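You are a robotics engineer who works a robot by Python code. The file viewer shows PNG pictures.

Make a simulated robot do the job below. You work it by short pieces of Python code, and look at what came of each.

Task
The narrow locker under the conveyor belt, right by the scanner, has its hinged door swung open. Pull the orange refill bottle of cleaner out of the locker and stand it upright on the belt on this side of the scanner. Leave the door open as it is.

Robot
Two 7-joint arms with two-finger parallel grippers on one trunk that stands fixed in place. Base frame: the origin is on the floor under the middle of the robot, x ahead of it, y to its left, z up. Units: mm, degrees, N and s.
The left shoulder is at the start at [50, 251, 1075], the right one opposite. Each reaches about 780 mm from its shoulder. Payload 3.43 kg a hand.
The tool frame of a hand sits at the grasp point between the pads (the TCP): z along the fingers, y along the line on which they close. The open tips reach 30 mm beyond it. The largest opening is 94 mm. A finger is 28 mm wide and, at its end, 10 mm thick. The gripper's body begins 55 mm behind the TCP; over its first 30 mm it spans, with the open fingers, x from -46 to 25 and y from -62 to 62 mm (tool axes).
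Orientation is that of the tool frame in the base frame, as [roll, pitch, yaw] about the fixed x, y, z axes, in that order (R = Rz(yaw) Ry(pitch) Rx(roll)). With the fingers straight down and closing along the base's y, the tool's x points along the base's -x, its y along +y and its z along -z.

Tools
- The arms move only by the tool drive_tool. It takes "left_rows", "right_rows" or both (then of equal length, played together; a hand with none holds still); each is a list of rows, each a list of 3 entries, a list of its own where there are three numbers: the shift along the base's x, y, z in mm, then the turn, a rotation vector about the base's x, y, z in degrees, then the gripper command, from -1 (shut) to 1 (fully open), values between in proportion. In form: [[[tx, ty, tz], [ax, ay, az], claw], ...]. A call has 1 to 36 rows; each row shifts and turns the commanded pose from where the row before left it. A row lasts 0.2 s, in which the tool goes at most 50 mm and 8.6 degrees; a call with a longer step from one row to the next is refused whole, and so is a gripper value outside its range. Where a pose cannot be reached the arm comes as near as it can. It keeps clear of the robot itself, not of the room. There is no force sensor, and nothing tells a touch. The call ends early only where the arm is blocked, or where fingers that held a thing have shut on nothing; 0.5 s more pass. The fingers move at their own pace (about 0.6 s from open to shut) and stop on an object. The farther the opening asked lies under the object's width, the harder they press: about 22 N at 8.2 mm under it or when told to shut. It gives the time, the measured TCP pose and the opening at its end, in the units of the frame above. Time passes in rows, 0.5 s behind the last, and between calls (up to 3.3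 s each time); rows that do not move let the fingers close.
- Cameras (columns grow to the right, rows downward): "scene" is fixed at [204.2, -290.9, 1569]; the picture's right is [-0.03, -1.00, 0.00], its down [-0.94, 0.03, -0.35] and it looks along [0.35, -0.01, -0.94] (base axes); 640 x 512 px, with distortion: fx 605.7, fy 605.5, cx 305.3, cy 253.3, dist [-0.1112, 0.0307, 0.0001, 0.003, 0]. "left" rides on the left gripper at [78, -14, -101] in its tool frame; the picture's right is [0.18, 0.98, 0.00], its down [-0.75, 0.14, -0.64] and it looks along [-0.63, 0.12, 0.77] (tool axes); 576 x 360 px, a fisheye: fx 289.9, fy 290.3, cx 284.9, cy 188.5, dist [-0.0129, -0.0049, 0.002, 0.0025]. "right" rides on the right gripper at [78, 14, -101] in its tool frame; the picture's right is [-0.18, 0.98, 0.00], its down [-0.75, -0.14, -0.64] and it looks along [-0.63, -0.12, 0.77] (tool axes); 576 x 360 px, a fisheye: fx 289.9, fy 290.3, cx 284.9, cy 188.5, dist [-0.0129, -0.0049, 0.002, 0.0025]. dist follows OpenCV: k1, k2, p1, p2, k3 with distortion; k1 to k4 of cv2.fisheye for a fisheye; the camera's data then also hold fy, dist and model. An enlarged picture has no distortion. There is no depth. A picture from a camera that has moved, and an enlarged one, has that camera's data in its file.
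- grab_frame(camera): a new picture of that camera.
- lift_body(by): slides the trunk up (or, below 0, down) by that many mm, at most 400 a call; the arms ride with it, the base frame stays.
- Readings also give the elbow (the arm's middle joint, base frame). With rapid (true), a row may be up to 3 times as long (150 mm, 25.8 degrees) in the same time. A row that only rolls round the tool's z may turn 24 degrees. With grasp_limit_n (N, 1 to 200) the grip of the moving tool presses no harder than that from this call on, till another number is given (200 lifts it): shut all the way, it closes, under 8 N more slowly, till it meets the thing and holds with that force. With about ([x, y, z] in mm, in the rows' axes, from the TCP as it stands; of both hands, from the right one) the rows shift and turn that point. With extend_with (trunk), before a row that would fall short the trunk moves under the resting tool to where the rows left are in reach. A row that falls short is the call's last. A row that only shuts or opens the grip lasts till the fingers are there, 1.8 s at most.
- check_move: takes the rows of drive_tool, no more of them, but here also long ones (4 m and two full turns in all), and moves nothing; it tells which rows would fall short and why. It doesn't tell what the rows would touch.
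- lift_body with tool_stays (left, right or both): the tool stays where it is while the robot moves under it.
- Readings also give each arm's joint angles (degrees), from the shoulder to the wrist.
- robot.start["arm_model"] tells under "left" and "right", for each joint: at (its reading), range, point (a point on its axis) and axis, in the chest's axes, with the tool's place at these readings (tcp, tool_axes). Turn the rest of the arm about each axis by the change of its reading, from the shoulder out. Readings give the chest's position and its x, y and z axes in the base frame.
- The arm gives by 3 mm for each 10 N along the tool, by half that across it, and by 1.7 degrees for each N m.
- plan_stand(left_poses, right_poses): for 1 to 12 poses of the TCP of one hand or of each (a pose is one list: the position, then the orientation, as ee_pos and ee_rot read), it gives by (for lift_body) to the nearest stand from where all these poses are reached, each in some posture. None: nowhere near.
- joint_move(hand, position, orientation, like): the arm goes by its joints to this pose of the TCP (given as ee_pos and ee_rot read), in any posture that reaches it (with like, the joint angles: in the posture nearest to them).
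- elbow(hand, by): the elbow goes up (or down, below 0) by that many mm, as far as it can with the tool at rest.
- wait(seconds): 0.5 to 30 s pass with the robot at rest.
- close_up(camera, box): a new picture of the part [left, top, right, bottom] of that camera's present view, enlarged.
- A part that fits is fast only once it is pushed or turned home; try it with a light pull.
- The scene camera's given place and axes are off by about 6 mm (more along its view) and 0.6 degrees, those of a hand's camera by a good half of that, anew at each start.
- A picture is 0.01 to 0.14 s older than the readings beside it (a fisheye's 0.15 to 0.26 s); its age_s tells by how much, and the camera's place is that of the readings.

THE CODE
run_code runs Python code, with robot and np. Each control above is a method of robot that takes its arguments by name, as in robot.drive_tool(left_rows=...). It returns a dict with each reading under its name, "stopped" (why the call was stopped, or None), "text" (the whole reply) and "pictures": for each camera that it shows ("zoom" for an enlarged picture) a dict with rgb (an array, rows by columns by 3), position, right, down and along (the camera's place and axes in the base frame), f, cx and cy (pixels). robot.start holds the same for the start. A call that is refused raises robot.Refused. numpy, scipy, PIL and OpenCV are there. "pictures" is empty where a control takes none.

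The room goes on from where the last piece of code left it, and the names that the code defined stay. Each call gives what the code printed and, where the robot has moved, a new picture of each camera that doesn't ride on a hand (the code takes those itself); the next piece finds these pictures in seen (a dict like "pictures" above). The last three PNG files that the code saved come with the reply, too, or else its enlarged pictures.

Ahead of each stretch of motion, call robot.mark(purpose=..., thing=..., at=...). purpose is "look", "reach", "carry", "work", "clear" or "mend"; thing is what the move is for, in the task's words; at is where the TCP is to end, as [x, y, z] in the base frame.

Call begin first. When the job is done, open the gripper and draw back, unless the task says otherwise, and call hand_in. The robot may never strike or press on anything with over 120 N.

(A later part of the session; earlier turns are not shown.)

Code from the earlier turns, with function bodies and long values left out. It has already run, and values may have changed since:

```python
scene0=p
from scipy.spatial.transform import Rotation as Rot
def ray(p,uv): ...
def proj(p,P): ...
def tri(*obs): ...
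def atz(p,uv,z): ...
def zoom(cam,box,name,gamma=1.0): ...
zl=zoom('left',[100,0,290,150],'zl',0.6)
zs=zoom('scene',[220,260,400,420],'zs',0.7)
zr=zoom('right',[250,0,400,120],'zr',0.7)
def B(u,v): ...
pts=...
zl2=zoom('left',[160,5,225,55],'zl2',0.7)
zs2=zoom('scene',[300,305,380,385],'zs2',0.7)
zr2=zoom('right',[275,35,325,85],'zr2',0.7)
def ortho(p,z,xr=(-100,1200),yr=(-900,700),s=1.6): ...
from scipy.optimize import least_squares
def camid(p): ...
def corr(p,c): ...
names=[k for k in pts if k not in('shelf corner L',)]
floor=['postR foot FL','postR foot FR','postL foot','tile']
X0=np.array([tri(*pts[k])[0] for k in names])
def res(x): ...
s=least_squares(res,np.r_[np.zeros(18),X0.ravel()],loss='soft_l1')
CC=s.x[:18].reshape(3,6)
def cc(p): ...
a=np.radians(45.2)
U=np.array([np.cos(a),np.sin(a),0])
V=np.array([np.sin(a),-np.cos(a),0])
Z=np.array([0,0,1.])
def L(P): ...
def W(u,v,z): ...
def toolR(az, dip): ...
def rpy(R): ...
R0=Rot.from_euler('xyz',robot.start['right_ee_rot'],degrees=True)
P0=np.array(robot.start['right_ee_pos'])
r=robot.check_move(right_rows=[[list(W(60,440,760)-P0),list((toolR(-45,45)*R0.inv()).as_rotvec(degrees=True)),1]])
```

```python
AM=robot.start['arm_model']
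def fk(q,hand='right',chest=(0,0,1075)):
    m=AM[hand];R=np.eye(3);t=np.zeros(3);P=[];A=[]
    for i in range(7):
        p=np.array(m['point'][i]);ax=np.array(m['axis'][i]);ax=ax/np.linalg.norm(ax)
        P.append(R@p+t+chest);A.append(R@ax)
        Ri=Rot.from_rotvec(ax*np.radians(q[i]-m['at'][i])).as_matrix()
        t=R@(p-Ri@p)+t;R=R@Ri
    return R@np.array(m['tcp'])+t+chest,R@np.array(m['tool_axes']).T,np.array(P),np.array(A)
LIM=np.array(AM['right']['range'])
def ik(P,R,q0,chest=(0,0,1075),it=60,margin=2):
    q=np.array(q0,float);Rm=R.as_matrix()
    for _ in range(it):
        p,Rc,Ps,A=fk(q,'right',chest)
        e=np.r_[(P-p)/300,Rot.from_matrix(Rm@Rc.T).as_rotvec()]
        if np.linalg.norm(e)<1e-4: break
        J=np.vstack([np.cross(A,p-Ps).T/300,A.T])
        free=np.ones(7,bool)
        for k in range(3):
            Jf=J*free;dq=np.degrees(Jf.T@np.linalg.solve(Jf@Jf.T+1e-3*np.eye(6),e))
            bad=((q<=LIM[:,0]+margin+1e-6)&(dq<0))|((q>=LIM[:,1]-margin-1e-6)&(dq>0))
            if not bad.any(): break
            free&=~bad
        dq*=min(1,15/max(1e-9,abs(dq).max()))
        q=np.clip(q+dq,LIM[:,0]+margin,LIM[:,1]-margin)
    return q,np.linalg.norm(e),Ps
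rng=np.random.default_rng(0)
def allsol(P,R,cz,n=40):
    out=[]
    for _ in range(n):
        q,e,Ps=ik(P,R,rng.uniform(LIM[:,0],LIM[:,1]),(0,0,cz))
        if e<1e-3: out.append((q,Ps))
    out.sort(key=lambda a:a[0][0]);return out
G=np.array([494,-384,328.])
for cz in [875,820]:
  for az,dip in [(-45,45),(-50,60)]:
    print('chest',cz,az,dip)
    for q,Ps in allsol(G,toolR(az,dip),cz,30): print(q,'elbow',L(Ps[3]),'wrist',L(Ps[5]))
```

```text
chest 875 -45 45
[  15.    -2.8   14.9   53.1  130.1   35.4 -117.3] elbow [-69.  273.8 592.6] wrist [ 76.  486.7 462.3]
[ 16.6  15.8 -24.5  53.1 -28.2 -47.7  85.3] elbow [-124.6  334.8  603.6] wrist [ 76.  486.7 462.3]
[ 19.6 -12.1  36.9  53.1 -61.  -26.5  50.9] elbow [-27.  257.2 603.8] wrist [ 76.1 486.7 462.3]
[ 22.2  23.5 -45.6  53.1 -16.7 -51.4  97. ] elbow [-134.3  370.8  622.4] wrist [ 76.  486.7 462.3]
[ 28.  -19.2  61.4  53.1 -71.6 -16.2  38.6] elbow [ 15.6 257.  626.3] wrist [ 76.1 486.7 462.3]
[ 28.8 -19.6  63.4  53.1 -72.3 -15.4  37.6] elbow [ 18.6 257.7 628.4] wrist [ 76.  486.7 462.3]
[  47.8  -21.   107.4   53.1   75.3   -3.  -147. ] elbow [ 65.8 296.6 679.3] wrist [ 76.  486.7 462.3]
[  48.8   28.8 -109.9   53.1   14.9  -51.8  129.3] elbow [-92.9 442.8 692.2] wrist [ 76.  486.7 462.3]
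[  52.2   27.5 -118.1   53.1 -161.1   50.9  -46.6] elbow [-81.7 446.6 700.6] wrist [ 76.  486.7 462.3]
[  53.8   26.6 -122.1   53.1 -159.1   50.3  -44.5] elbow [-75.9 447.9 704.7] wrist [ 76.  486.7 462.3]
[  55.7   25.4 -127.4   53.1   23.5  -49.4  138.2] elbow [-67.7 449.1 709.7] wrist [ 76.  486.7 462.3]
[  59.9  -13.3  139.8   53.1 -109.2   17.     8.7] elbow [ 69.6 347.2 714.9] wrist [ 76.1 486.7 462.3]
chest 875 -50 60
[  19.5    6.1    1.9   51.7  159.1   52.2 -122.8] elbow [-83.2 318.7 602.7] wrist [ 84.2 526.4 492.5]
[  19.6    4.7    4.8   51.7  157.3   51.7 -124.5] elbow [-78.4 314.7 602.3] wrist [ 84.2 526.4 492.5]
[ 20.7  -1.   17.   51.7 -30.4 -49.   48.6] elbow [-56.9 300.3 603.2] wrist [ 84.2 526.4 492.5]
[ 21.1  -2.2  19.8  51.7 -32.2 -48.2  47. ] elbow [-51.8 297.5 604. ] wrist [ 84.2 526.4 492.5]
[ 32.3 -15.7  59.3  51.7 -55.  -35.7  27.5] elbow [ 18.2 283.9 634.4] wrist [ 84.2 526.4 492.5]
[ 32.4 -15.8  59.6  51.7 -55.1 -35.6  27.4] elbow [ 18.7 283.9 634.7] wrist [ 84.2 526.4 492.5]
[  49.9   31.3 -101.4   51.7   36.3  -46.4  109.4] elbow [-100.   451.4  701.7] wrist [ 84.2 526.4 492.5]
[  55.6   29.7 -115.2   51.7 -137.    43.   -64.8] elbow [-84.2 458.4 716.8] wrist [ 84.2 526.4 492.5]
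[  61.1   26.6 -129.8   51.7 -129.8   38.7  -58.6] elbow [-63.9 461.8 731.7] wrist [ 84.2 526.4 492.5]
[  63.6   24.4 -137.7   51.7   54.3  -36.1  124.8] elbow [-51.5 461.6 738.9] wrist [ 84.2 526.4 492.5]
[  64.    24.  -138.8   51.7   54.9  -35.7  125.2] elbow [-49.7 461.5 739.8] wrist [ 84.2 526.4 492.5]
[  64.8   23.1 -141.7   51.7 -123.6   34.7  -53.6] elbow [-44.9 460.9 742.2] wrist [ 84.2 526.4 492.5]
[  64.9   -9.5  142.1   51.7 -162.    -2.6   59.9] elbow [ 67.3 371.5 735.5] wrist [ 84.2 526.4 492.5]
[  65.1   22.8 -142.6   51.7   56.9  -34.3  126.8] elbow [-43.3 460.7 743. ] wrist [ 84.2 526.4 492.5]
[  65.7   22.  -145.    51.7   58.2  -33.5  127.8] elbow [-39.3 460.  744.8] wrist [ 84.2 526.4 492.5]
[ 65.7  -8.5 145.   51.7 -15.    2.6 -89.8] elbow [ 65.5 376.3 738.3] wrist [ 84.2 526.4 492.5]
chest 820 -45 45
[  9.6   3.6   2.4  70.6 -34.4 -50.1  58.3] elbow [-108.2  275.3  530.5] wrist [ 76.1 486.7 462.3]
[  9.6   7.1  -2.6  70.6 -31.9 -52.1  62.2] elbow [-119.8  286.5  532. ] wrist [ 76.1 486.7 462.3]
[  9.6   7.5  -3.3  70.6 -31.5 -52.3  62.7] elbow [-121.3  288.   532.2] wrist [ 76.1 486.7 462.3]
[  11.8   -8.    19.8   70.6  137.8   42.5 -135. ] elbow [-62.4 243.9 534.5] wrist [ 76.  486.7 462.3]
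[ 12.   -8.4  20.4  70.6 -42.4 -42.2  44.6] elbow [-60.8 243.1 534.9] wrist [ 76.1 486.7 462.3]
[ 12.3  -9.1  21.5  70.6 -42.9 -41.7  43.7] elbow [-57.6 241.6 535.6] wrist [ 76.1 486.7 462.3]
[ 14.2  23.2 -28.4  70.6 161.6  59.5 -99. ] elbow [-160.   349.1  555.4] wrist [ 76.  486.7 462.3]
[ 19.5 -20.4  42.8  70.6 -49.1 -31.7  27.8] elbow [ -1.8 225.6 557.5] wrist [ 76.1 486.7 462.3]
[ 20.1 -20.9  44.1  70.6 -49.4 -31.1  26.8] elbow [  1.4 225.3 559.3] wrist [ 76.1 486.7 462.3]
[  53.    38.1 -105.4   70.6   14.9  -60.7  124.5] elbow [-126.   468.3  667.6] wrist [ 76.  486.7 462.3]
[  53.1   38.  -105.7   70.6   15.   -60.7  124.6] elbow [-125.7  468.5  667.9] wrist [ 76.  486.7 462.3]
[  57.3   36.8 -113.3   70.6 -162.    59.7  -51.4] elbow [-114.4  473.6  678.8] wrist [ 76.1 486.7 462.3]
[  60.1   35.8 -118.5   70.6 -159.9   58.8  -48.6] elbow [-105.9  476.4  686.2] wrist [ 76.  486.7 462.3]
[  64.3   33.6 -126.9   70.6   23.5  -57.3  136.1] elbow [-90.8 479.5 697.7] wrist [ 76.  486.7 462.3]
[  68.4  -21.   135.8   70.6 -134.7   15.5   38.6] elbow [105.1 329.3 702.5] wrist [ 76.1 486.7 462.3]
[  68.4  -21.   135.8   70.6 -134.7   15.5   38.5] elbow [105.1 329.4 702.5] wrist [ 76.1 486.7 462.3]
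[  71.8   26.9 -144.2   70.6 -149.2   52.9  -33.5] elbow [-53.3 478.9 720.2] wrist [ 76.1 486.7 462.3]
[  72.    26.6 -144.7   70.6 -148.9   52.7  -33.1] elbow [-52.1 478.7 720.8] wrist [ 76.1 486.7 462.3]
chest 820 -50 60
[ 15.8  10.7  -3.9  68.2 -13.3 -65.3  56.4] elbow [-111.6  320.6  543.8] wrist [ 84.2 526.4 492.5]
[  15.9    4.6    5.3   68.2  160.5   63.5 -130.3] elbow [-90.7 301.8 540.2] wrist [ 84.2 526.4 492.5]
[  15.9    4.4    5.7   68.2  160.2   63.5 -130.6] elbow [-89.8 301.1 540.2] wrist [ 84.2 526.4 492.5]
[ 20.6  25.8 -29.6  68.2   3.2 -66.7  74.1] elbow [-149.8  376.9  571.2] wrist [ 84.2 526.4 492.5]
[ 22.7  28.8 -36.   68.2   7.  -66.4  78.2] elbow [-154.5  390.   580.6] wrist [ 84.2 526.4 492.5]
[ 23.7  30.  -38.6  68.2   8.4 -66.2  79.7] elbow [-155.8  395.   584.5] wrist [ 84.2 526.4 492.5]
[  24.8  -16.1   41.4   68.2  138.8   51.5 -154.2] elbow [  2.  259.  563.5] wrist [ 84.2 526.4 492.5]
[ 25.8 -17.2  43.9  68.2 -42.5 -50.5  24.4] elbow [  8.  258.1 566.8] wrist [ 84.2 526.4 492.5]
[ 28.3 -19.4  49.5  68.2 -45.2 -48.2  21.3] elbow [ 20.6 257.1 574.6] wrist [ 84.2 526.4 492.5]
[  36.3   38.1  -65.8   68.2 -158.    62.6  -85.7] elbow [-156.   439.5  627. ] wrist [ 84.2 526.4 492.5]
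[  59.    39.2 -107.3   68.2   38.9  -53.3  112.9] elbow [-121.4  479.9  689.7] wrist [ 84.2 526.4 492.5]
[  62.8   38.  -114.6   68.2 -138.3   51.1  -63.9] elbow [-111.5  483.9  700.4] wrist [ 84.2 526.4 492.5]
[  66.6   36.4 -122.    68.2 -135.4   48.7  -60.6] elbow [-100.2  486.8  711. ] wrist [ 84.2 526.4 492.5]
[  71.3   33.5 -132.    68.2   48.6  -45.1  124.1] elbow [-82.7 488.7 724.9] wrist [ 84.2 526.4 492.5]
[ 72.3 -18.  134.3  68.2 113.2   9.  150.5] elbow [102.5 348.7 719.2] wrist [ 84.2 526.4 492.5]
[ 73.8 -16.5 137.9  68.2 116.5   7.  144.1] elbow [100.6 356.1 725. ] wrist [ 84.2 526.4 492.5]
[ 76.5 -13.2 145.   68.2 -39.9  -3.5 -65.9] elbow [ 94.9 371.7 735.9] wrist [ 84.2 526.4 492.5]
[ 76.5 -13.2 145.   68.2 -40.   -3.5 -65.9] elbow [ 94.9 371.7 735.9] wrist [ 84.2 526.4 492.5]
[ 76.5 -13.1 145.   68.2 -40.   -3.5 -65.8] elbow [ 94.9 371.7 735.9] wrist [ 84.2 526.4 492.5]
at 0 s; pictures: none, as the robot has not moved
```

```python
za=zoom('scene',[160,100,300,220],'za',0.7)
zb=zoom('left',[170,120,270,240],'zb',0.6)
zc=zoom('right',[60,0,300,160],'zc',0.8)
for z in [930,950,970]:
    print(z,[L(atz(cc(scene0),B(*uv),z)) for uv in [(520,110),(1248,330),(1060,530),(830,455),(900,0)]])
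print('handle',tri((cc(scene0),B(824,228)),(cc(left0),B(63,393)))[0].round(),L(atz(cc(scene0),B(1170,460),860)),L(atz(cc(scene0),B(1120,545),860)))
```

```text
za (512, 640, 3) {'position': array([ 204.2, -290.9, 1569. ]), 'right': array([-0., -1.,  0.]), 'down': array([-0.9,  0. , -0.3]), 'along': array([ 0.3, -0. , -0.9]), 'f': 2535.5, 'cx': 640.1, 'cy': 651.6, 'age_s': 0.092}
zb (576, 576, 3) {'position': array([ 320.8,  -79.8, 1181.9]), 'right': array([-0.2,  1. , -0. ]), 'down': array([0.8, 0.1, 0.6]), 'along': array([ 0.6,  0.1, -0.8]), 'f': 1293.6, 'cx': 598.1, 'cy': 330.2, 'age_s': 0.242}
zc (576, 576, 3) {'position': array([ 240.9, -367.3, 1143.4]), 'right': array([ 0.2,  1. , -0. ]), 'down': array([ 0.8, -0.1,  0.6]), 'along': array([ 0.6, -0.1, -0.8]), 'f': 434.4, 'cx': 549.1, 'cy': 539.1, 'age_s': 0.237}
930 [array([329.4, 686.4, 930. ]), array([-111.4,  874.6,  930. ]), array([-99.3, 686.2, 930. ]), array([ 26.5, 632.5, 930. ]), array([204.6, 931.7, 930. ])]
950 [array([317.1, 675.9, 950. ]), array([-109.9,  858.2,  950. ]), array([-98.3, 675.7, 950. ]), array([ 23.6, 623.7, 950. ]), array([196.2, 913.6, 950. ])]
970 [array([304.8, 665.5, 970. ]), array([-108.5,  841.9,  970. ]), array([-97.2, 665.2, 970. ]), array([ 20.8, 614.9, 970. ]), array([187.8, 895.5, 970. ])]
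handle [ 612. -437.  942.] [-128.9  812.1  860. ] [-137.4  740.9  860. ]
at 0 s; pictures: za.png, zb.png, zc.png
```

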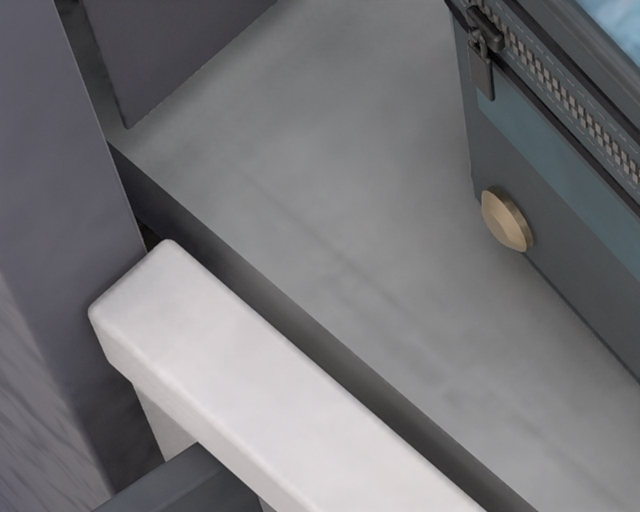

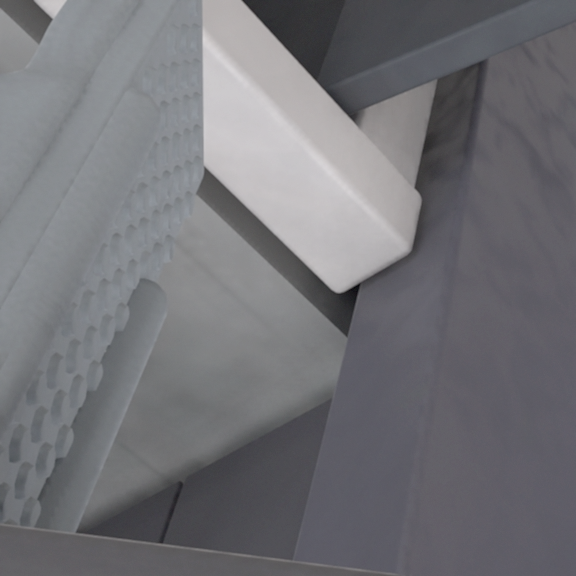

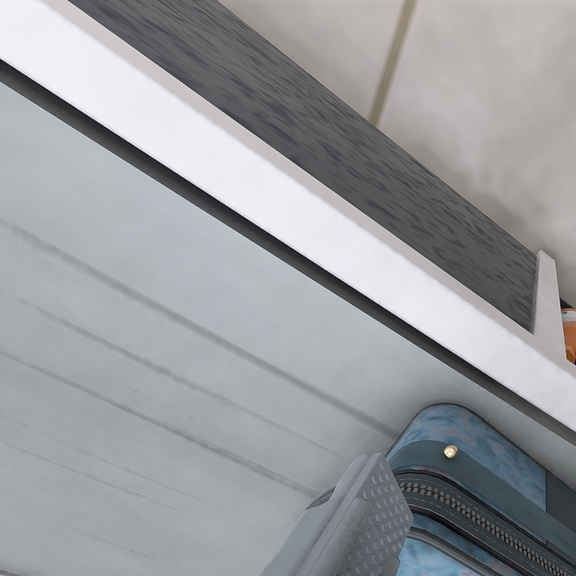

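```python
for k,o in {'rail inner':[(za,(168,238)),(zb,(338,295))],'rail outer':[(za,(87,311)),(zb,(412,252))],'rail low':[(za,(107,363)),(zb,(422,195))]}.items():
    X,e=tri(*[(cc(p),uv) for p,uv in o]);print(k,L(X),e)
for z in [740,750,760,770]:
    print(z,[L(atz(cc(p),uv,z))[:2] for p,uv in [(za,(109,143)),(za,(537,511)),(zb,(205,203)),(zb,(347,338)),(zc,(0,81)),(zc,(575,452)),(zl,(0,196)),(zl,(299,479))]])
    print('   streak',[L(atz(cc(p),uv,z))[:2] for p,uv in [(za,(250,181)),(za,(400,307)),(zb,(207,265)),(zb,(280,330))]])
    print('   streak2',[L(atz(cc(p),uv,z))[:2] for p,uv in [(scene0,B(1150,582)),(scene0,B(1270,682)),(zc,(30,238)),(zc,(200,334)),(zc,(380,427))]])
    print('   far edge',[L(atz(cc(p),uv,z))[:2] for p,uv in [(scene0,B(1279,233)),(right0,B(0,378))]])
```

```text
rail inner [383.9 574.7 746.8] [0.8 0.8]
rail outer [383.9 533.7 746.7] [0.9 0.9]
rail low [381.8 532.  709.2] [0.4 0.4]
740 [array([432.8, 589.4]), array([209.1, 589.4]), array([321.2, 592.6]), array([408.8, 592.8]), array([-406.4,  586.7]), array([ 58. , 594.5]), array([  7.2, 592. ]), array([233.8, 591.5])]
   streak [array([381.7, 614.1]), array([302.7, 614.5]), array([344.4, 615.2]), array([388.5, 614.5])]
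   streak2 [array([-182.4,  798.3]), array([-290.8,  796. ]), array([-396.2,  680.5]), array([-279.3,  684.3]), array([-119.4,  680.7])]
   far edge [array([ -96.2, 1128.4]), array([-568.5, 1158.4])]
750 [array([426.8, 586.6]), array([205.8, 586.5]), array([317.7, 585.6]), array([403.3, 585.7]), array([-398.5,  582.9]), array([ 54.4, 590.5]), array([ 10.8, 585. ]), array([232.3, 584.5])]
   streak [array([376.3, 611. ]), array([298.3, 611.3]), array([340.4, 607.6]), array([383.5, 606.9])]
   streak2 [array([-181.,  793.]), array([-288.1,  790.7]), array([-388.6,  674.3]), array([-274.6,  678. ]), array([-118.7,  674.5])]
   far edge [array([ -95.8, 1119.1]), array([-556.6, 1140.4])]
760 [array([420.8, 583.7]), array([202.5, 583.6]), array([314.2, 578.6]), array([397.8, 578.7]), array([-390.6,  579. ]), array([ 50.8, 586.4]), array([ 14.5, 578. ]), array([230.8, 577.5])]
   streak [array([370.9, 607.8]), array([293.9, 608.1]), array([336.4, 600.1]), array([378.5, 599.4])]
   streak2 [array([-179.6,  787.6]), array([-285.4,  785.3]), array([-381. ,  668.1]), array([-269.8,  671.7]), array([-117.9,  668.2])]
   far edge [array([ -95.4, 1109.7]), array([-544.8, 1122.4])]
770 [array([414.8, 580.8]), array([199.2, 580.7]), array([310.7, 571.6]), array([392.3, 571.7]), array([-382.7,  575.1]), array([ 47.2, 582.3]), array([ 18.1, 571. ]), array([229.3, 570.5])]
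   streak [array([365.6, 604.6]), array([289.5, 604.9]), array([332.4, 592.6]), array([373.5, 591.9])]
   streak2 [array([-178.2,  782.2]), array([-282.7,  779.9]), array([-373.3,  661.9]), array([-265.1,  665.4]), array([-117.1,  662. ])]
   far edge [array([ -95.1, 1100.3]), array([-532.9, 1104.4])]
at 0 s; pictures: none, as the robot has not moved
```

```python
def toolT(az,dip): return toolR(az,dip)*Rot.from_euler('z',180,degrees=True)  # camera on top
q0=np.array(robot.start['right_joint angles'])
BOX={'conv':([-1200,534,705],[385,1180,750]),'postR':([-1200,536,0],[6,1100,710]),'postL':([340,536,0],[385,1100,710]),'case':([-150,622,750],[335,935,945]),'door':([320,215,75],[400,540,705]),'scanner':([390,400,0],[1500,1300,1500]),'shelf':([0,577,0],[340,1100,80])}
def spheres(q,chest,hand='right'):
    p,R,Ps,A=fk(q,hand,chest);S=[]
    for t in np.linspace(.4,1,4): S.append((Ps[1]+(Ps[3]-Ps[1])*t,58,'upper'))
    for t in np.linspace(.15,1,7): S.append((Ps[3]+(Ps[5]-Ps[3])*t,50,'fore'))
    for c,r,n in [((0,0,-140),45,'wrist'),((-10,30,-80),38,'body'),((-10,-30,-80),38,'body'),((82,14 if hand=='right' else -14,-112),30,'cam'),((0,50,15),16,'tip'),((0,-50,15),16,'tip'),((0,50,-25),16,'fing'),((0,-50,-25),16,'fing')]:
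        S.append((p+R@np.array(c),r,n))
    return S
qL=np.array(robot.start['left_joint angles'])
def clear(q,cz):
    ch=np.array([0,0,cz]);S=spheres(q,ch);best=(1e9,);bl=(1e9,)
    for c,r,n in S:
        l=L(c)
        for k,(lo,hi) in BOX.items():
            d=np.linalg.norm(np.maximum(0,np.maximum(lo-l,l-hi)))-r
            if d<best[0]: best=(round(d),n,k)
    for c2,r2,n2 in spheres(qL,ch,'left'):
        for c,r,n in S:
            d=np.linalg.norm(c-c2)-r-r2
            if d<bl[0]: bl=(round(d),n,n2)
    return best,bl
Rg=toolT(-52,45);zt=Rg.as_matrix()[:,2]
pre=G-zt*190+[0,0,200];print(pre,L(pre),rpy(Rg))
sols=allsol(pre,Rg,1075,60)
for q,Ps in sols:
    if q[5]<0: print(q,L(Ps[3]))
```

```text
[ 411.3 -278.1  662.4] [ 92.5 487.8 662.4] [180. -45. -52.]
[  -5.9  -21.     2.8  101.5  -54.8  -63.3 -127.5] [-74.2 131.8 796.1]
[  -5.8  -12.1   -4.6  101.5  -50.   -70.6 -121.4] [-104.   160.6  783.8]
[  -2.4    4.1  -18.6  101.5  -39.3  -82.6 -109. ] [-149.1  227.5  777.1]
[  4.6  18.3 -33.5 101.5 -27.1 -91.6 -95.3] [-173.9  299.1  791.3]
[ 12.6  27.1 -46.4 101.5 -17.  -96.  -84.3] [-178.8  350.6  813.1]
[ 26.3  35.1 -65.6 101.5  -3.6 -98.6 -69.9] [-169.2  407.5  850.8]
[ 52.   37.9 -99.  101.5  16.3 -96.2 -48.4] [-126.   467.   920.5]
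[  65.3   34.5 -116.5  101.5   26.3  -92.   -37.5] [-91.  482.8 960.2]
[  82.9   21.6 -142.2  101.5   41.7  -80.3  -20.3] [ -17.4  478.3 1024.7]
[  84.6   19.5 -145.   101.5   43.4  -78.5  -18.3] [  -7.4  474.6 1031.8]
[  84.6   19.5 -145.   101.5   43.4  -78.5  -18.3] [  -7.4  474.6 1031.9]
at 0 s; pictures: none, as the robot has not moved
```

```python
def jpath(qa,qb,cz=1075,n=21,show=True):
    mn=1e9;ml=1e9
    for t in np.linspace(0,1,n):
        q=qa+(qb-qa)*t;p,R,Ps,A=fk(q,'right',(0,0,cz));c=clear(q,cz)
        mn=min(mn,c[0][0]);ml=min(ml,c[1][0])
        if show: print(round(t,2),L(p),'z',L(R[:,2]),'el',L(Ps[3]),c)
    return mn,ml
qb,_,_=ik(pre,Rg,[4.6,18.3,-33.5,101.5,-27,-91.6,-95.3])
jpath(q0,qb)
from scipy.spatial.transform import Slerp
def track(q,poses,cz,show=True):
    for P,R in poses:
        q,e,Ps=ik(P,R,q,(0,0,cz))
        if show: print(L(P),q,'%.3f'%e,'el',L(Ps[3]),clear(q,cz))
    return q
for Rt in [Rg,toolR(-52,45)]:
    sl=Slerp([0,1],Rot.concatenate([R0,Rt]));print()
    track(q0,[(P0+(pre-P0)*t,sl(t)) for t in np.linspace(0,1,16)],1075)
```

```text
0.0 [ -47.1  496.  1042.1] z [-0.  0. -1.] el [-322.4  424.5 1183.8] ((106, 'tip', 'case'), (195, 'body', 'fing'))
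0.05 [ -19.7  499.  1025.8] z [ 0.2 -0.1 -1. ] el [-329.1  429.2 1160.6] ((92, 'tip', 'case'), (179, 'tip', 'tip'))
0.1 [   7.6  503.3 1015.5] z [ 0.4 -0.1 -0.9] el [-334.4  432.7 1136.7] ((85, 'tip', 'case'), (159, 'tip', 'tip'))
0.15 [  33.4  509.9 1010.3] z [ 0.6 -0.2 -0.8] el [-338.   435.  1112.4] ((81, 'tip', 'case'), (146, 'tip', 'tip'))
0.2 [  56.5  519.6 1008.6] z [ 0.7 -0.2 -0.7] el [-339.9  436.1 1087.8] ((77, 'tip', 'case'), (144, 'tip', 'tip'))
0.25 [  75.9  532.8 1008.7] z [ 0.8 -0.1 -0.5] el [-340.2  435.8 1063.2] ((65, 'body', 'case'), (153, 'tip', 'tip'))
0.3 [  91.   549.2 1008.8] z [ 0.9 -0.1 -0.4] el [-338.9  434.4 1038.6] ((49, 'body', 'case'), (171, 'tip', 'tip'))
0.35 [ 101.6  568.3 1006.8] z [ 1.   0.  -0.2] el [-335.9  431.7 1014.2] ((33, 'body', 'case'), (191, 'cam', 'tip'))
0.4 [ 107.8  589.  1001.1] z [ 1.   0.1 -0.1] el [-331.2  427.7  990.2] ((17, 'body', 'case'), (192, 'cam', 'tip'))
0.45 [110.2 609.9 990.5] z [1.  0.2 0. ] el [-325.   422.6  966.9] ((3, 'body', 'case'), (196, 'cam', 'tip'))
0.5 [109.5 629.4 974. ] z [0.9 0.4 0.1] el [-317.2  416.2  944.3] ((-5, 'body', 'case'), (203, 'cam', 'tip'))
0.55 [106.5 645.7 951.4] z [0.8 0.5 0.1] el [-307.9  408.7  922.6] ((-28, 'body', 'case'), (212, 'cam', 'tip'))
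0.6 [102.3 657.3 923.1] z [0.8 0.6 0.1] el [-297.3  400.2  902. ] ((-38, 'body', 'case'), (223, 'cam', 'tip'))
0.65 [ 97.7 662.8 889.9] z [0.7 0.8 0. ] el [-285.3  390.5  882.7] ((-38, 'body', 'case'), (233, 'cam', 'tip'))
0.7 [ 93.5 660.9 853.2] z [ 0.5  0.8 -0. ] el [-272.1  379.9  864.6] ((-27, 'body', 'case'), (243, 'cam', 'tip'))
0.75 [ 90.3 650.9 814.7] z [ 0.4  0.9 -0.1] el [-257.8  368.4  848.1] ((-16, 'tip', 'case'), (251, 'fore', 'tip'))
0.8 [ 88.4 632.7 776.4] z [ 0.3  0.9 -0.3] el [-242.5  356.   833.2] ((-16, 'tip', 'case'), (244, 'fore', 'tip'))
0.85 [ 87.9 606.3 740.3] z [ 0.2  0.9 -0.4] el [-226.3  342.8  819.9] ((-27, 'body', 'conv'), (237, 'fore', 'tip'))
0.9 [ 88.6 572.6 708.1] z [ 0.1  0.9 -0.5] el [-209.4  328.8  808.5] ((-16, 'fing', 'conv'), (230, 'fore', 'tip'))
0.95 [ 90.3 532.6 681.7] z [ 0.   0.8 -0.6] el [-191.9  314.3  798.9] ((5, 'fing', 'conv'), (224, 'fore', 'tip'))
1.0 [ 92.5 487.8 662.4] z [-0.1  0.7 -0.7] el [-173.9  299.2  791.3] ((40, 'tip', 'postR'), (218, 'fore', 'tip'))

[ -46.7  495.8 1041.8] [  -3.   110.    23.9  117.6  -62.6   97.8 -145.6] 0.000 el [-322.6  424.5 1183.3] ((106, 'tip', 'case'), (195, 'body', 'fing'))
[ -37.4  495.3 1016.5] [  -9.1  113.    24.4  119.7  -65.2   93.6 -151.4] 0.000 el [-308.5  429.8 1194.7] ((89, 'tip', 'case'), (181, 'body', 'fing'))
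[-28.1 494.7 991.2] [ -15.5  116.6   25.1  121.5  -68.2   89.2 -156.3] 0.000 el [-290.3  436.4 1205.8] ((75, 'tip', 'case'), (168, 'body', 'tip'))
[-18.9 494.2 965.9] [ -22.   120.5   25.9  122.9  -71.6   84.9 -160.5] 0.000 el [-268.1  444.  1215.3] ((65, 'tip', 'case'), (153, 'fore', 'body'))
[ -9.6 493.7 940.6] [ -28.5  124.8   26.8  123.9  -75.5   80.9 -163.8] 0.000 el [-242.   452.2 1222.2] ((62, 'tip', 'case'), (134, 'fore', 'fing'))
[ -0.3 493.1 915.3] [ -34.9  129.4   27.6  124.4  -79.8   77.2 -166.4] 0.000 el [-212.7  460.4 1225.5] ((61, 'tip', 'case'), (114, 'fore', 'fing'))
[  9.  492.6 890. ] [ -41.1  134.2   28.1  124.4  -84.5   74.1 -168.3] 0.000 el [-181.2  467.6 1224.6] ((61, 'tip', 'case'), (96, 'fore', 'tip'))
[ 18.2 492.1 864.7] [ -47.1  139.1   28.5  123.9  -89.5   71.6 -169.7] 0.000 el [-148.3  473.4 1219.4] ((62, 'tip', 'case'), (82, 'fore', 'tip'))
[ 27.5 491.5 839.4] [ -52.5  145.    27.7  123.2  -94.6   68.9 -170. ] 0.007 el [-111.8  475.2 1212.7] ((66, 'tip', 'case'), (77, 'fore', 'tip'))
[ 36.8 491.  814.1] [ -61.8  145.    32.7  122.7 -103.9   73.9 -170. ] 0.030 el [ -97.   488.4 1178.4] ((46, 'tip', 'conv'), (84, 'fore', 'tip'))
[ 46.1 490.5 788.8] [ -64.   145.    30.4  125.6 -112.9   73.1 -170. ] 0.095 el [ -94.8  491.4 1168.9] ((31, 'tip', 'conv'), (105, 'fore', 'tip'))
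[ 55.3 489.9 763.5] [ -64.   145.    25.6  128.6 -122.5   70.5 -170. ] 0.191 el [ -95.9  492.  1167.8] ((21, 'tip', 'conv'), (130, 'fore', 'tip'))
[ 64.6 489.4 738.2] [ -64.   145.    20.1  130.7 -132.9   67.6 -170. ] 0.288 el [ -97.4  492.6 1166.7] ((12, 'tip', 'conv'), (154, 'fore', 'tip'))
[ 73.9 488.9 712.9] [ -64.   145.    14.3  131.6 -144.    64.2 -170. ] 0.386 el [ -99.   493.2 1165.7] ((2, 'tip', 'conv'), (177, 'fore', 'tip'))
[ 83.2 488.3 687.6] [ -64.   145.     8.4  131.1 -155.6   60.2 -170. ] 0.482 el [-100.8  493.7 1164.8] ((-7, 'tip', 'conv'), (197, 'fore', 'tip'))
[ 92.5 487.8 662.4] [ -64.   145.     5.5  130.3 -162.    57.3 -170. ] 0.580 el [-101.7  494.  1164.5] ((-11, 'tip', 'conv'), (207, 'fore', 'tip'))

[ -46.7  495.8 1041.8] [  -3.   110.    23.9  117.6  -62.6   97.8 -145.6] 0.000 el [-322.6  424.5 1183.3] ((106, 'tip', 'case'), (195, 'body', 'fing'))
[ -37.4  495.3 1016.5] [  -4.3  109.1   22.1  121.9  -67.5   92.6 -139.6] 0.000 el [-322.2  427.6 1177.8] ((93, 'tip', 'case'), (185, 'body', 'fing'))
[-28.1 494.7 991.2] [  -6.7  109.1   20.4  125.7  -72.9   87.  -133. ] 0.000 el [-319.2  430.9 1176. ] ((85, 'tip', 'case'), (176, 'body', 'tip'))
[-18.9 494.2 965.9] [ -10.4  110.2   19.1  129.   -78.7   81.  -125.8] 0.000 el [-312.5  434.8 1178.8] ((81, 'tip', 'case'), (167, 'body', 'tip'))
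[ -9.6 493.7 940.6] [ -15.6  112.6   18.4  131.7  -85.1   74.8 -117.3] 0.000 el [-300.5  440.3 1185.6] ((83, 'tip', 'case'), (162, 'body', 'tip'))
[ -0.3 493.1 915.3] [ -22.2  116.1   18.5  133.6  -92.4   68.9 -107.2] 0.000 el [-281.9  447.8 1194.3] ((86, 'tip', 'case'), (158, 'fore', 'fing'))
[  9.  492.6 890. ] [ -29.8  120.4   19.4  134.7 -100.6   64.1  -95.5] 0.000 el [-256.5  457.8 1201.1] ((88, 'tip', 'case'), (146, 'fore', 'tip'))
[ 18.2 492.1 864.7] [ -38.2  125.    21.1  134.9 -109.3   61.5  -82.6] 0.000 el [-225.8  469.3 1202. ] ((91, 'tip', 'case'), (135, 'fore', 'tip'))
[ 27.5 491.5 839.4] [ -47.   129.5   23.4  134.  -117.6   61.3  -69.8] 0.000 el [-192.8  481.  1194.9] ((67, 'tip', 'conv'), (128, 'fore', 'tip'))
[ 36.8 491.  814.1] [ -55.6  133.9   25.9  132.2 -124.7   63.1  -58.2] 0.000 el [-159.8  491.  1180.4] ((44, 'tip', 'conv'), (126, 'fore', 'tip'))
[ 46.1 490.5 788.8] [ -63.7  138.4   28.4  129.3 -130.    65.9  -48.2] 0.000 el [-128.1  497.8 1160.5] ((25, 'tip', 'conv'), (130, 'fore', 'tip'))
[ 55.3 489.9 763.5] [ -64.   145.    23.5  127.4 -132.3   62.4  -38. ] 0.056 el [ -96.5  492.2 1167.4] ((13, 'tip', 'conv'), (138, 'fore', 'tip'))
[ 64.6 489.4 738.2] [ -64.   145.    21.8  126.6 -134.3   61.3  -34. ] 0.155 el [ -96.9  492.4 1167. ] ((6, 'tip', 'conv'), (145, 'fore', 'tip'))
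[ 73.9 488.9 712.9] [ -64.   145.    20.5  125.9 -135.7   60.4  -30.2] 0.254 el [ -97.3  492.6 1166.8] ((0, 'tip', 'conv'), (150, 'fore', 'tip'))
[ 83.2 488.3 687.6] [ -64.   145.    19.4  125.2 -136.7   59.7  -26.7] 0.355 el [ -97.6  492.7 1166.6] ((-5, 'tip', 'conv'), (154, 'fore', 'tip'))
[ 92.5 487.8 662.4] [ -64.   145.    18.5  124.5 -137.3   59.2  -23.3] 0.456 el [ -97.8  492.8 1166.4] ((-10, 'tip', 'conv'), (158, 'fore', 'tip'))
at 0 s; pictures: none, as the robot has not moved
```

```python
from scipy.optimize import minimize
SL=spheres(qL,np.array([0,0,1075]),'left');SLc=np.array([s_[0] for s_ in SL]);SLr=np.array([s_[1] for s_ in SL])
LO=np.array([b[0] for b in BOX.values()]);HI=np.array([b[1] for b in BOX.values()])
def fast(q,cz=1075):
    S=spheres(q,np.array([0,0,cz]));C=np.array([s_[0] for s_ in S]);r=np.array([s_[1] for s_ in S]);l=L(C)
    d=np.linalg.norm(np.maximum(0,np.maximum(LO[None]-l[:,None],l[:,None]-HI[None])),axis=2)-r[:,None]
    dl=np.linalg.norm(C[:,None]-(SLc+[0,0,cz-1075])[None],axis=2)-r[:,None]-SLr[None]
    db=np.linalg.norm(np.maximum(0,np.abs(C[:,:2])-[110,130]),axis=1)-40-r
    return d.min(),dl.min(),db.min()
PG=G-zt*110
def cost(qb):
    ps=[];pen=0
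    for t in np.linspace(0,1,13):
        q=q0+(qb-q0)*t;p,R,_,_=fk(q);ps.append(p);a_,b_,c_=fast(q)
        pen+=max(0,80-a_)**2+max(0,90-b_)**2+max(0,40-c_)**2
    ps=np.array(ps);ln=np.linalg.norm(np.diff(ps,axis=0),axis=1).sum()+np.linalg.norm(p-[0,0,200]-PG)
    ang=np.degrees((Rg*Rot.from_matrix(R).inv()).magnitude())
    return ln+3*ang+pen*.2+max(0,qb[5]+45)**2
best=minimize(cost,[5,25,10,95,-50,-60,-120],method='Powell',options={'maxfev':1500})
qb=best.x;print(qb,best.fun);jpath(q0,qb)
```

```text
[ 24.9  94.2 -70.9 148.8 -26.2 -56.  -55.9] 729.4753733999653
0.0 [ -47.1  496.  1042.1] z [-0.  0. -1.] el [-322.4  424.5 1183.8] ((106, 'tip', 'case'), (195, 'body', 'fing'))
0.05 [ -30.3  489.2 1023.7] z [ 0.1 -0.1 -1. ] el [-325.3  424.3 1179. ] ((101, 'tip', 'case'), (185, 'fing', 'tip'))
0.1 [ -13.8  481.3 1007.6] z [ 0.2 -0.1 -1. ] el [-328.2  424.2 1174.1] ((104, 'tip', 'case'), (170, 'tip', 'tip'))
0.15 [  2.3 473.  993.9] z [ 0.3 -0.1 -0.9] el [-330.9  424.1 1169.2] ((114, 'tip', 'case'), (155, 'tip', 'tip'))
0.2 [ 17.9 464.8 982.5] z [ 0.4 -0.2 -0.9] el [-333.4  424.  1164.1] ((118, 'body', 'case'), (142, 'tip', 'tip'))
0.25 [ 32.6 457.1 973.4] z [ 0.5 -0.2 -0.9] el [-335.8  424.  1158.9] ((116, 'body', 'case'), (131, 'tip', 'tip'))
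0.3 [ 46.3 450.4 966.3] z [ 0.6 -0.2 -0.8] el [-338.   423.9 1153.7] ((118, 'body', 'case'), (123, 'tip', 'tip'))
0.35 [ 58.8 445.  960.9] z [ 0.6 -0.2 -0.7] el [-340.1  423.9 1148.4] ((122, 'body', 'case'), (118, 'tip', 'tip'))
0.4 [ 69.7 441.3 956.7] z [ 0.7 -0.2 -0.7] el [-342.   423.9 1143.1] ((127, 'body', 'case'), (117, 'tip', 'tip'))
0.45 [ 79.  439.4 953.2] z [ 0.8 -0.2 -0.6] el [-343.7  423.9 1137.8] ((123, 'body', 'case'), (119, 'tip', 'tip'))
0.5 [ 86.2 439.4 950. ] z [ 0.8 -0.2 -0.5] el [-345.2  424.  1132.4] ((118, 'body', 'case'), (124, 'tip', 'tip'))
0.55 [ 91.3 441.  946.6] z [ 0.9 -0.1 -0.5] el [-346.6  424.1 1127. ] ((114, 'body', 'case'), (133, 'tip', 'tip'))
0.6 [ 94.1 444.2 942.5] z [ 0.9 -0.  -0.4] el [-347.8  424.1 1121.7] ((110, 'body', 'case'), (141, 'cam', 'tip'))
0.65 [ 94.3 448.5 937.4] z [ 0.9  0.  -0.4] el [-348.9  424.3 1116.3] ((109, 'body', 'case'), (145, 'cam', 'tip'))
0.7 [ 91.8 453.6 930.9] z [ 0.9  0.1 -0.3] el [-349.7  424.4 1111. ] ((103, 'tip', 'case'), (152, 'cam', 'tip'))
0.75 [ 86.7 459.  923.1] z [ 0.9  0.2 -0.3] el [-350.4  424.5 1105.7] ((95, 'tip', 'case'), (156, 'tip', 'tip'))
0.8 [ 78.8 464.1 913.7] z [ 0.9  0.3 -0.3] el [-350.9  424.7 1100.5] ((90, 'tip', 'case'), (162, 'tip', 'tip'))
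0.85 [ 68.1 468.5 903. ] z [ 0.9  0.4 -0.3] el [-351.3  424.9 1095.4] ((86, 'tip', 'case'), (171, 'tip', 'tip'))
0.9 [ 54.7 471.7 891.2] z [ 0.8  0.5 -0.3] el [-351.4  425.2 1090.4] ((86, 'tip', 'case'), (183, 'tip', 'tip'))
0.95 [ 38.7 473.2 878.8] z [ 0.7  0.6 -0.4] el [-351.5  425.5 1085.4] ((88, 'tip', 'case'), (198, 'fing', 'tip'))
1.0 [ 20.3 472.7 866.2] z [ 0.7  0.6 -0.4] el [-351.3  425.8 1080.6] ((82, 'tip', 'conv'), (212, 'fing', 'tip'))
at 0 s; pictures: none, as the robot has not moved
```

```python
bnds=[(-20,40),(5,35),(-70,40),(60,125),(-80,20),(-100,-50),(-150,-50)]
best=minimize(cost,[0,20,0,95,-50,-70,-120],method='L-BFGS-B',bounds=bnds,options={'maxfun':1500,'eps':1e-2})
qb=best.x;print(qb,best.fun);jpath(q0,qb)
p,R,Ps,_=fk(qb);print(p,rpy(Rot.from_matrix(R)),fast(qb),fast(qb,875))
```

```text
[  16.    24.4  -22.3  125.   -54.8  -62.3 -129.9] 945.0346034565954
0.0 [ -47.1  496.  1042.1] z [-0.  0. -1.] el [-322.4  424.5 1183.8] ((106, 'tip', 'case'), (195, 'body', 'fing'))
0.05 [ -23.9  497.3 1028.2] z [ 0.2 -0.  -1. ] el [-329.4  428.2 1162.5] ((94, 'tip', 'case'), (183, 'tip', 'tip'))
0.1 [   0.2  498.1 1019.1] z [ 0.3 -0.1 -0.9] el [-334.7  431.3 1140.6] ((87, 'tip', 'case'), (162, 'tip', 'tip'))
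0.15 [  24.1  498.8 1014.7] z [ 0.5 -0.1 -0.9] el [-338.4  433.6 1118.2] ((85, 'tip', 'case'), (143, 'tip', 'tip'))
0.2 [  47.2  499.9 1014.6] z [ 0.6 -0.1 -0.8] el [-340.2  435.2 1095.6] ((85, 'tip', 'case'), (127, 'tip', 'tip'))
0.25 [  68.6  501.8 1018.3] z [ 0.8 -0.1 -0.6] el [-340.3  436.1 1072.9] ((87, 'tip', 'case'), (116, 'tip', 'tip'))
0.3 [  87.8  504.7 1024.9] z [ 0.9 -0.1 -0.5] el [-338.6  436.2 1050.2] ((89, 'tip', 'case'), (111, 'tip', 'tip'))
0.35 [ 104.2  508.8 1033.8] z [ 0.9 -0.1 -0.3] el [-335.2  435.6 1027.8] ((88, 'body', 'case'), (112, 'tip', 'tip'))
0.4 [ 117.6  514.1 1044. ] z [ 1.  -0.1 -0.2] el [-330.   434.2 1005.6] ((84, 'body', 'case'), (119, 'tip', 'fing'))
0.45 [ 127.9  520.7 1054.4] z [ 1. -0. -0.] el [-323.1  432.1  984. ] ((82, 'body', 'case'), (127, 'tip', 'fing'))
0.5 [ 135.2  528.3 1064.4] z [1.  0.  0.1] el [-314.6  429.2  963. ] ((81, 'body', 'case'), (137, 'tip', 'body'))
0.55 [ 139.7  536.7 1072.9] z [1.  0.1 0.2] el [-304.5  425.6  942.8] ((79, 'body', 'case'), (135, 'cam', 'tip'))
0.6 [ 141.9  545.4 1079.3] z [0.9 0.2 0.3] el [-292.9  421.2  923.6] ((78, 'body', 'case'), (127, 'cam', 'tip'))
0.65 [ 142.1  554.1 1083. ] z [0.9 0.3 0.4] el [-279.8  416.1  905.4] ((78, 'body', 'case'), (120, 'cam', 'tip'))
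0.7 [ 141.   562.2 1083.6] z [0.8 0.4 0.5] el [-265.5  410.2  888.4] ((78, 'body', 'case'), (115, 'cam', 'tip'))
0.75 [ 139.1  569.2 1081. ] z [0.7 0.5 0.5] el [-250.   403.6  872.6] ((78, 'body', 'case'), (110, 'cam', 'tip'))
0.8 [ 137.1  574.5 1075.1] z [0.6 0.6 0.5] el [-233.5  396.3  858.3] ((79, 'body', 'case'), (106, 'cam', 'tip'))
0.85 [ 135.4  577.5 1066.1] z [0.5 0.7 0.5] el [-216.   388.3  845.4] ((81, 'body', 'case'), (103, 'cam', 'tip'))
0.9 [ 134.5  577.7 1054.5] z [0.4 0.8 0.4] el [-197.7  379.6  834.1] ((82, 'body', 'case'), (98, 'cam', 'tip'))
0.95 [ 134.7  574.6 1040.6] z [0.4 0.9 0.4] el [-178.8  370.2  824.4] ((83, 'body', 'case'), (94, 'cam', 'tip'))
1.0 [ 136.2  567.9 1025.3] z [0.3 0.9 0.3] el [-159.4  360.2  816.4] ((79, 'tip', 'case'), (88, 'cam', 'tip'))
[ 498.9 -303.6 1025.3] [ 23.7 -72.3 128.1] (np.float64(78.52143491698232), np.float64(87.95149108953362), np.float64(69.42358570007656)) (np.float64(11.054706466288394), np.float64(87.95149108953362), np.float64(69.42358570007656))
at 0 s; pictures: none, as the robot has not moved
```

```python
import time
t0=time.time();cands=[]
while time.time()-t0<40:
    qb=rng.uniform([-25,-10,-50,50,-80,-90,-160],[25,35,40,110,20,-30,-50])
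    p,R,Ps,_=fk(qb);l=L(p)
    if not(l[2]<720 and 330<l[1]<450 and 40<l[0]<230): continue
    ang=np.degrees((Rg*Rot.from_matrix(R).inv()).magnitude())
    if ang>50: continue
    ts=np.linspace(.2,1,9)
    m=np.min([fast(q0+(qb-q0)*t) for t in ts],axis=0)
    ps=np.array([fk(q0+(qb-q0)*t)[0] for t in np.linspace(0,1,11)])
    ln=np.linalg.norm(np.diff(ps,axis=0),axis=1).sum()+np.linalg.norm(p-[0,0,200]-PG)
    cands.append((qb,l,ang,m,ln))
print(len(cands))
cands.sort(key=lambda c:-min(c[3][0],c[3][1]))
for c in cands[:25]: print(c[0],c[1],round(c[2]),c[3],round(c[4]))
```

```text
4883
[-14.6   4.6 -39.4 106.8 -68.  -49.  -94.8] [206.9 346.5 714.8] 47 [ 24.  174.7 -61.8] 760
[ -8.8  19.6 -45.1 107.9 -69.2 -65.7 -98.9] [145.2 407.7 716.3] 48 [ 16.1 171.9 -14. ] 654
[ -22.    -2.1  -21.   108.2  -72.1  -32.9 -107.7] [165.  406.9 710.6] 48 [ 11.  173.2 -43.3] 634
[-21.4  -6.3 -24.2 108.9 -65.4 -37.2 -99.4] [187.7 381.1 713.8] 42 [  9.7 168.6 -69.9] 684
[-14.2   8.5 -48.8 109.9 -71.9 -86.7 -86.7] [109.1 343.5 711.3] 26 [  9.3 170.6 -74.7] 754
[-17.8  18.9 -38.2 109.  -66.1 -43.1 -67.5] [153.6 369.9 683.9] 50 [  9.3 178.4 -22. ] 683
[-20.   -1.9 -26.7 103.9 -56.8 -34.7 -88.5] [197.6 357.5 669.7] 45 [  9.1 170.6 -60. ] 746
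[ -6.5   3.1 -46.8 104.1 -60.2 -67.6 -74.3] [217.2 338.5 710.4] 38 [  8.7 169.4 -57.8] 814
[   4.5   17.8  -46.2  107.   -26.8  -63.4 -119.4] [221.7 388.8 689.6] 50 [  8.4 142.9  26.3] 779
[ -15.5    6.2  -47.2  104.7  -73.3  -75.2 -103.7] [139.  331.6 688.1] 37 [  8.2 177.8 -77.5] 784
[  -6.1    4.   -44.8  106.5  -53.5  -75.  -133.7] [193.  352.  700.8] 50 [  7.9 156.4 -48.6] 791
[ -15.5   -2.4  -25.6  105.2  -65.7  -47.4 -105.1] [178.  411.9 703.1] 37 [  5.  167.2 -47.7] 669
[-11.7  24.5 -49.3 107.5 -65.3 -57.7 -82.7] [139.2 365.9 672.4] 48 [  4.1 178.3 -28.8] 704
[  -9.8   -2.1  -27.6  104.2  -56.8  -48.9 -108.2] [213.2 414.  714.9] 39 [  4.  160.7 -41.6] 706
[-13.7   8.3 -49.5 105.5 -77.5 -87.7 -57.4] [105.7 346.5 707.8] 39 [  3.6 181.3 -75.2] 764
[ -5.8   7.9 -47.1 101.8 -59.3 -59.2 -84.4] [220.7 345.3 691.3] 42 [  3.4 172.8 -46.4] 807
[ -17.4   -6.8  -16.3  106.6  -47.8  -32.7 -110.5] [189.8 419.6 697.4] 42 [  3.1 154.9 -40.5] 665
[ -12.9   -1.1  -31.7  109.2  -42.7  -56.4 -126.2] [206.1 360.9 693. ] 41 [  2.6 147.8 -50. ] 771
[-17.   -8.6 -30.  109.9 -54.6 -57.5 -92.6] [195.6 355.8 706.2] 33 [  1.6 156.7 -77.5] 755
[  -4.5    2.1  -40.1  101.   -64.3  -69.6 -114.2] [200.1 395.6 714.8] 39 [  1.3 167.2 -42.6] 745
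[ -13.    16.   -43.7  108.2  -39.2  -61.7 -102.1] [145.5 332.2 629.3] 37 [  1.3 156.7 -36. ] 801
[-14.3  -1.7 -32.4 101.  -76.6 -42.6 -76.7] [218.2 373.1 712. ] 47 [  1.1 183.5 -62.7] 752
[-13.9   2.7 -33.2 108.4 -55.2 -46.7 -87.1] [208.9 370.9 711.5] 44 [  1.  163.  -47.9] 729
[ -20.6    4.9  -31.   106.7  -73.8  -48.4 -109.7] [149.1 384.3 691. ] 48 [  0.3 176.2 -51.4] 674
[-13.5  20.8 -42.2 109.4 -30.1 -61.  -89.5] [121.4 339.  611.6] 33 [  0.1 151.7 -16.2] 801
at 0 s; pictures: none, as the robot has not moved
```

```python
TS=np.linspace(0,1,13)
def cost2(qb):
    ps=[];pen=0
    for t in TS:
        q=q0+(qb-q0)*t;p,R,_,_=fk(q);ps.append(p);a_,b_,c_=fast(q)
        pen+=max(0,65-a_)**2+max(0,80-b_)**2+max(0,30-c_)**2
    for cz in (1025,975,925,865): pen+=max(0,50-fast(qb,cz)[0])**2
    l=L(p);pen+=max(0,l[1]-460)**2
    ps=np.array(ps);ln=np.linalg.norm(np.diff(ps,axis=0),axis=1).sum()+np.linalg.norm(p-[0,0,200]-PG)
    ang=np.degrees((Rg*Rot.from_matrix(R).inv()).magnitude())
    return ln+1.5*ang+pen*.2
bnds=[(-20,60),(10,55),(-100,40),(60,135),(-110,20),(-100,-25),(-150,-30)]
outs=[]
for x0 in [[10,30,-55,120,-60,-50,-100],[20,45,-60,125,-40,-40,-80]]:
    b=minimize(cost2,x0,method='L-BFGS-B',bounds=bnds,options={'maxfun':900,'eps':1e-2});outs.append(b);print(b.x,b.fun)
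qb=min(outs,key=lambda b:b.fun).x;jpath(q0,qb)
p,R,Ps,_=fk(qb);print(p,rpy(Rot.from_matrix(R)),fast(qb),fast(qb,875),np.degrees((Rg*Rot.from_matrix(R).inv()).magnitude()))
```

```text
[-20.   45.3 -35.6 133.6 -62.1 -55.3 -72.2] 652.1900051619461
[-20.   45.7 -35.3 133.7 -62.2 -54.5 -69. ] 652.3022240712103
0.0 [ -47.1  496.  1042.1] z [-0.  0. -1.] el [-322.4  424.5 1183.8] ((106, 'tip', 'case'), (195, 'body', 'fing'))
0.05 [ -28.1  495.6 1017.1] z [ 0.1 -0.1 -1. ] el [-326.   429.3 1166.7] ((92, 'tip', 'case'), (187, 'fing', 'tip'))
0.1 [ -9.1 493.4 994.7] z [ 0.2 -0.1 -1. ] el [-329.4  433.1 1149.3] ((88, 'tip', 'case'), (175, 'tip', 'tip'))
0.15 [  9.7 489.8 974.9] z [ 0.4 -0.2 -0.9] el [-332.4  435.7 1131.6] ((94, 'fing', 'case'), (164, 'tip', 'tip'))
0.2 [ 28.  485.4 957.8] z [ 0.5 -0.2 -0.9] el [-335.2  437.2 1113.7] ((83, 'body', 'case'), (155, 'tip', 'tip'))
0.25 [ 45.4 480.6 943.2] z [ 0.6 -0.2 -0.8] el [-337.6  437.5 1095.7] ((78, 'body', 'case'), (149, 'tip', 'tip'))
0.3 [ 61.7 475.7 931. ] z [ 0.7 -0.2 -0.7] el [-339.7  436.6 1077.7] ((79, 'body', 'case'), (146, 'tip', 'tip'))
0.35 [ 76.6 471.2 920.7] z [ 0.7 -0.2 -0.6] el [-341.4  434.6 1059.8] ((87, 'body', 'case'), (145, 'tip', 'tip'))
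0.4 [ 89.7 467.1 912.2] z [ 0.8 -0.2 -0.5] el [-342.8  431.4 1041.9] ((84, 'fore', 'case'), (147, 'tip', 'tip'))
0.45 [101.1 463.8 905. ] z [ 0.9 -0.2 -0.4] el [-343.8  427.1 1024.3] ((83, 'fore', 'case'), (150, 'tip', 'tip'))
0.5 [110.3 461.1 898.6] z [ 0.9 -0.1 -0.4] el [-344.4  421.6 1007. ] ((89, 'fore', 'case'), (156, 'cam', 'tip'))
0.55 [117.4 459.2 892.6] z [ 1.  -0.1 -0.3] el [-344.7  415.1  990.1] ((93, 'body', 'case'), (154, 'cam', 'tip'))
0.6 [122.1 457.8 886.8] z [ 1.   0.  -0.2] el [-344.6  407.5  973.6] ((99, 'body', 'case'), (154, 'cam', 'tip'))
0.65 [124.6 456.7 880.6] z [ 1.   0.1 -0.1] el [-344.1  398.8  957.6] ((105, 'body', 'case'), (157, 'cam', 'tip'))
0.7 [124.7 455.7 873.7] z [ 1.   0.2 -0.1] el [-343.1  389.2  942.1] ((103, 'tip', 'case'), (162, 'cam', 'tip'))
0.75 [122.5 454.3 866.1] z [ 1.   0.3 -0. ] el [-341.8  378.6  927.3] ((102, 'tip', 'case'), (168, 'cam', 'tip'))
0.8 [118.1 452.2 857.5] z [ 0.9  0.4 -0. ] el [-340.1  367.2  913.3] ((97, 'body', 'conv'), (177, 'cam', 'tip'))
0.85 [111.7 448.9 847.8] z [ 0.9  0.5 -0. ] el [-338.   354.9  900. ] ((89, 'tip', 'conv'), (188, 'cam', 'tip'))
0.9 [103.4 444.  837.3] z [ 0.8  0.6 -0. ] el [-335.4  341.9  887.4] ((75, 'tip', 'conv'), (200, 'cam', 'tip'))
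0.95 [ 93.5 437.1 826. ] z [ 0.7  0.7 -0.1] el [-332.4  328.2  875.8] ((65, 'tip', 'conv'), (210, 'tip', 'tip'))
1.0 [ 82.1 428.  814.3] z [ 0.7  0.7 -0.1] el [-329.   313.9  865. ] ((63, 'tip', 'conv'), (218, 'tip', 'tip'))
[ 361.5 -243.3  814.3] [-109.7  -67.9  -74.9] (np.float64(63.38073098235344), np.float64(218.37670644813025), np.float64(30.54281186231185)) (np.float64(67.80876352191883), np.float64(218.37670644813025), np.float64(30.54281186231185)) 56.53352297710974
at 0 s; pictures: none, as the robot has not moved
```

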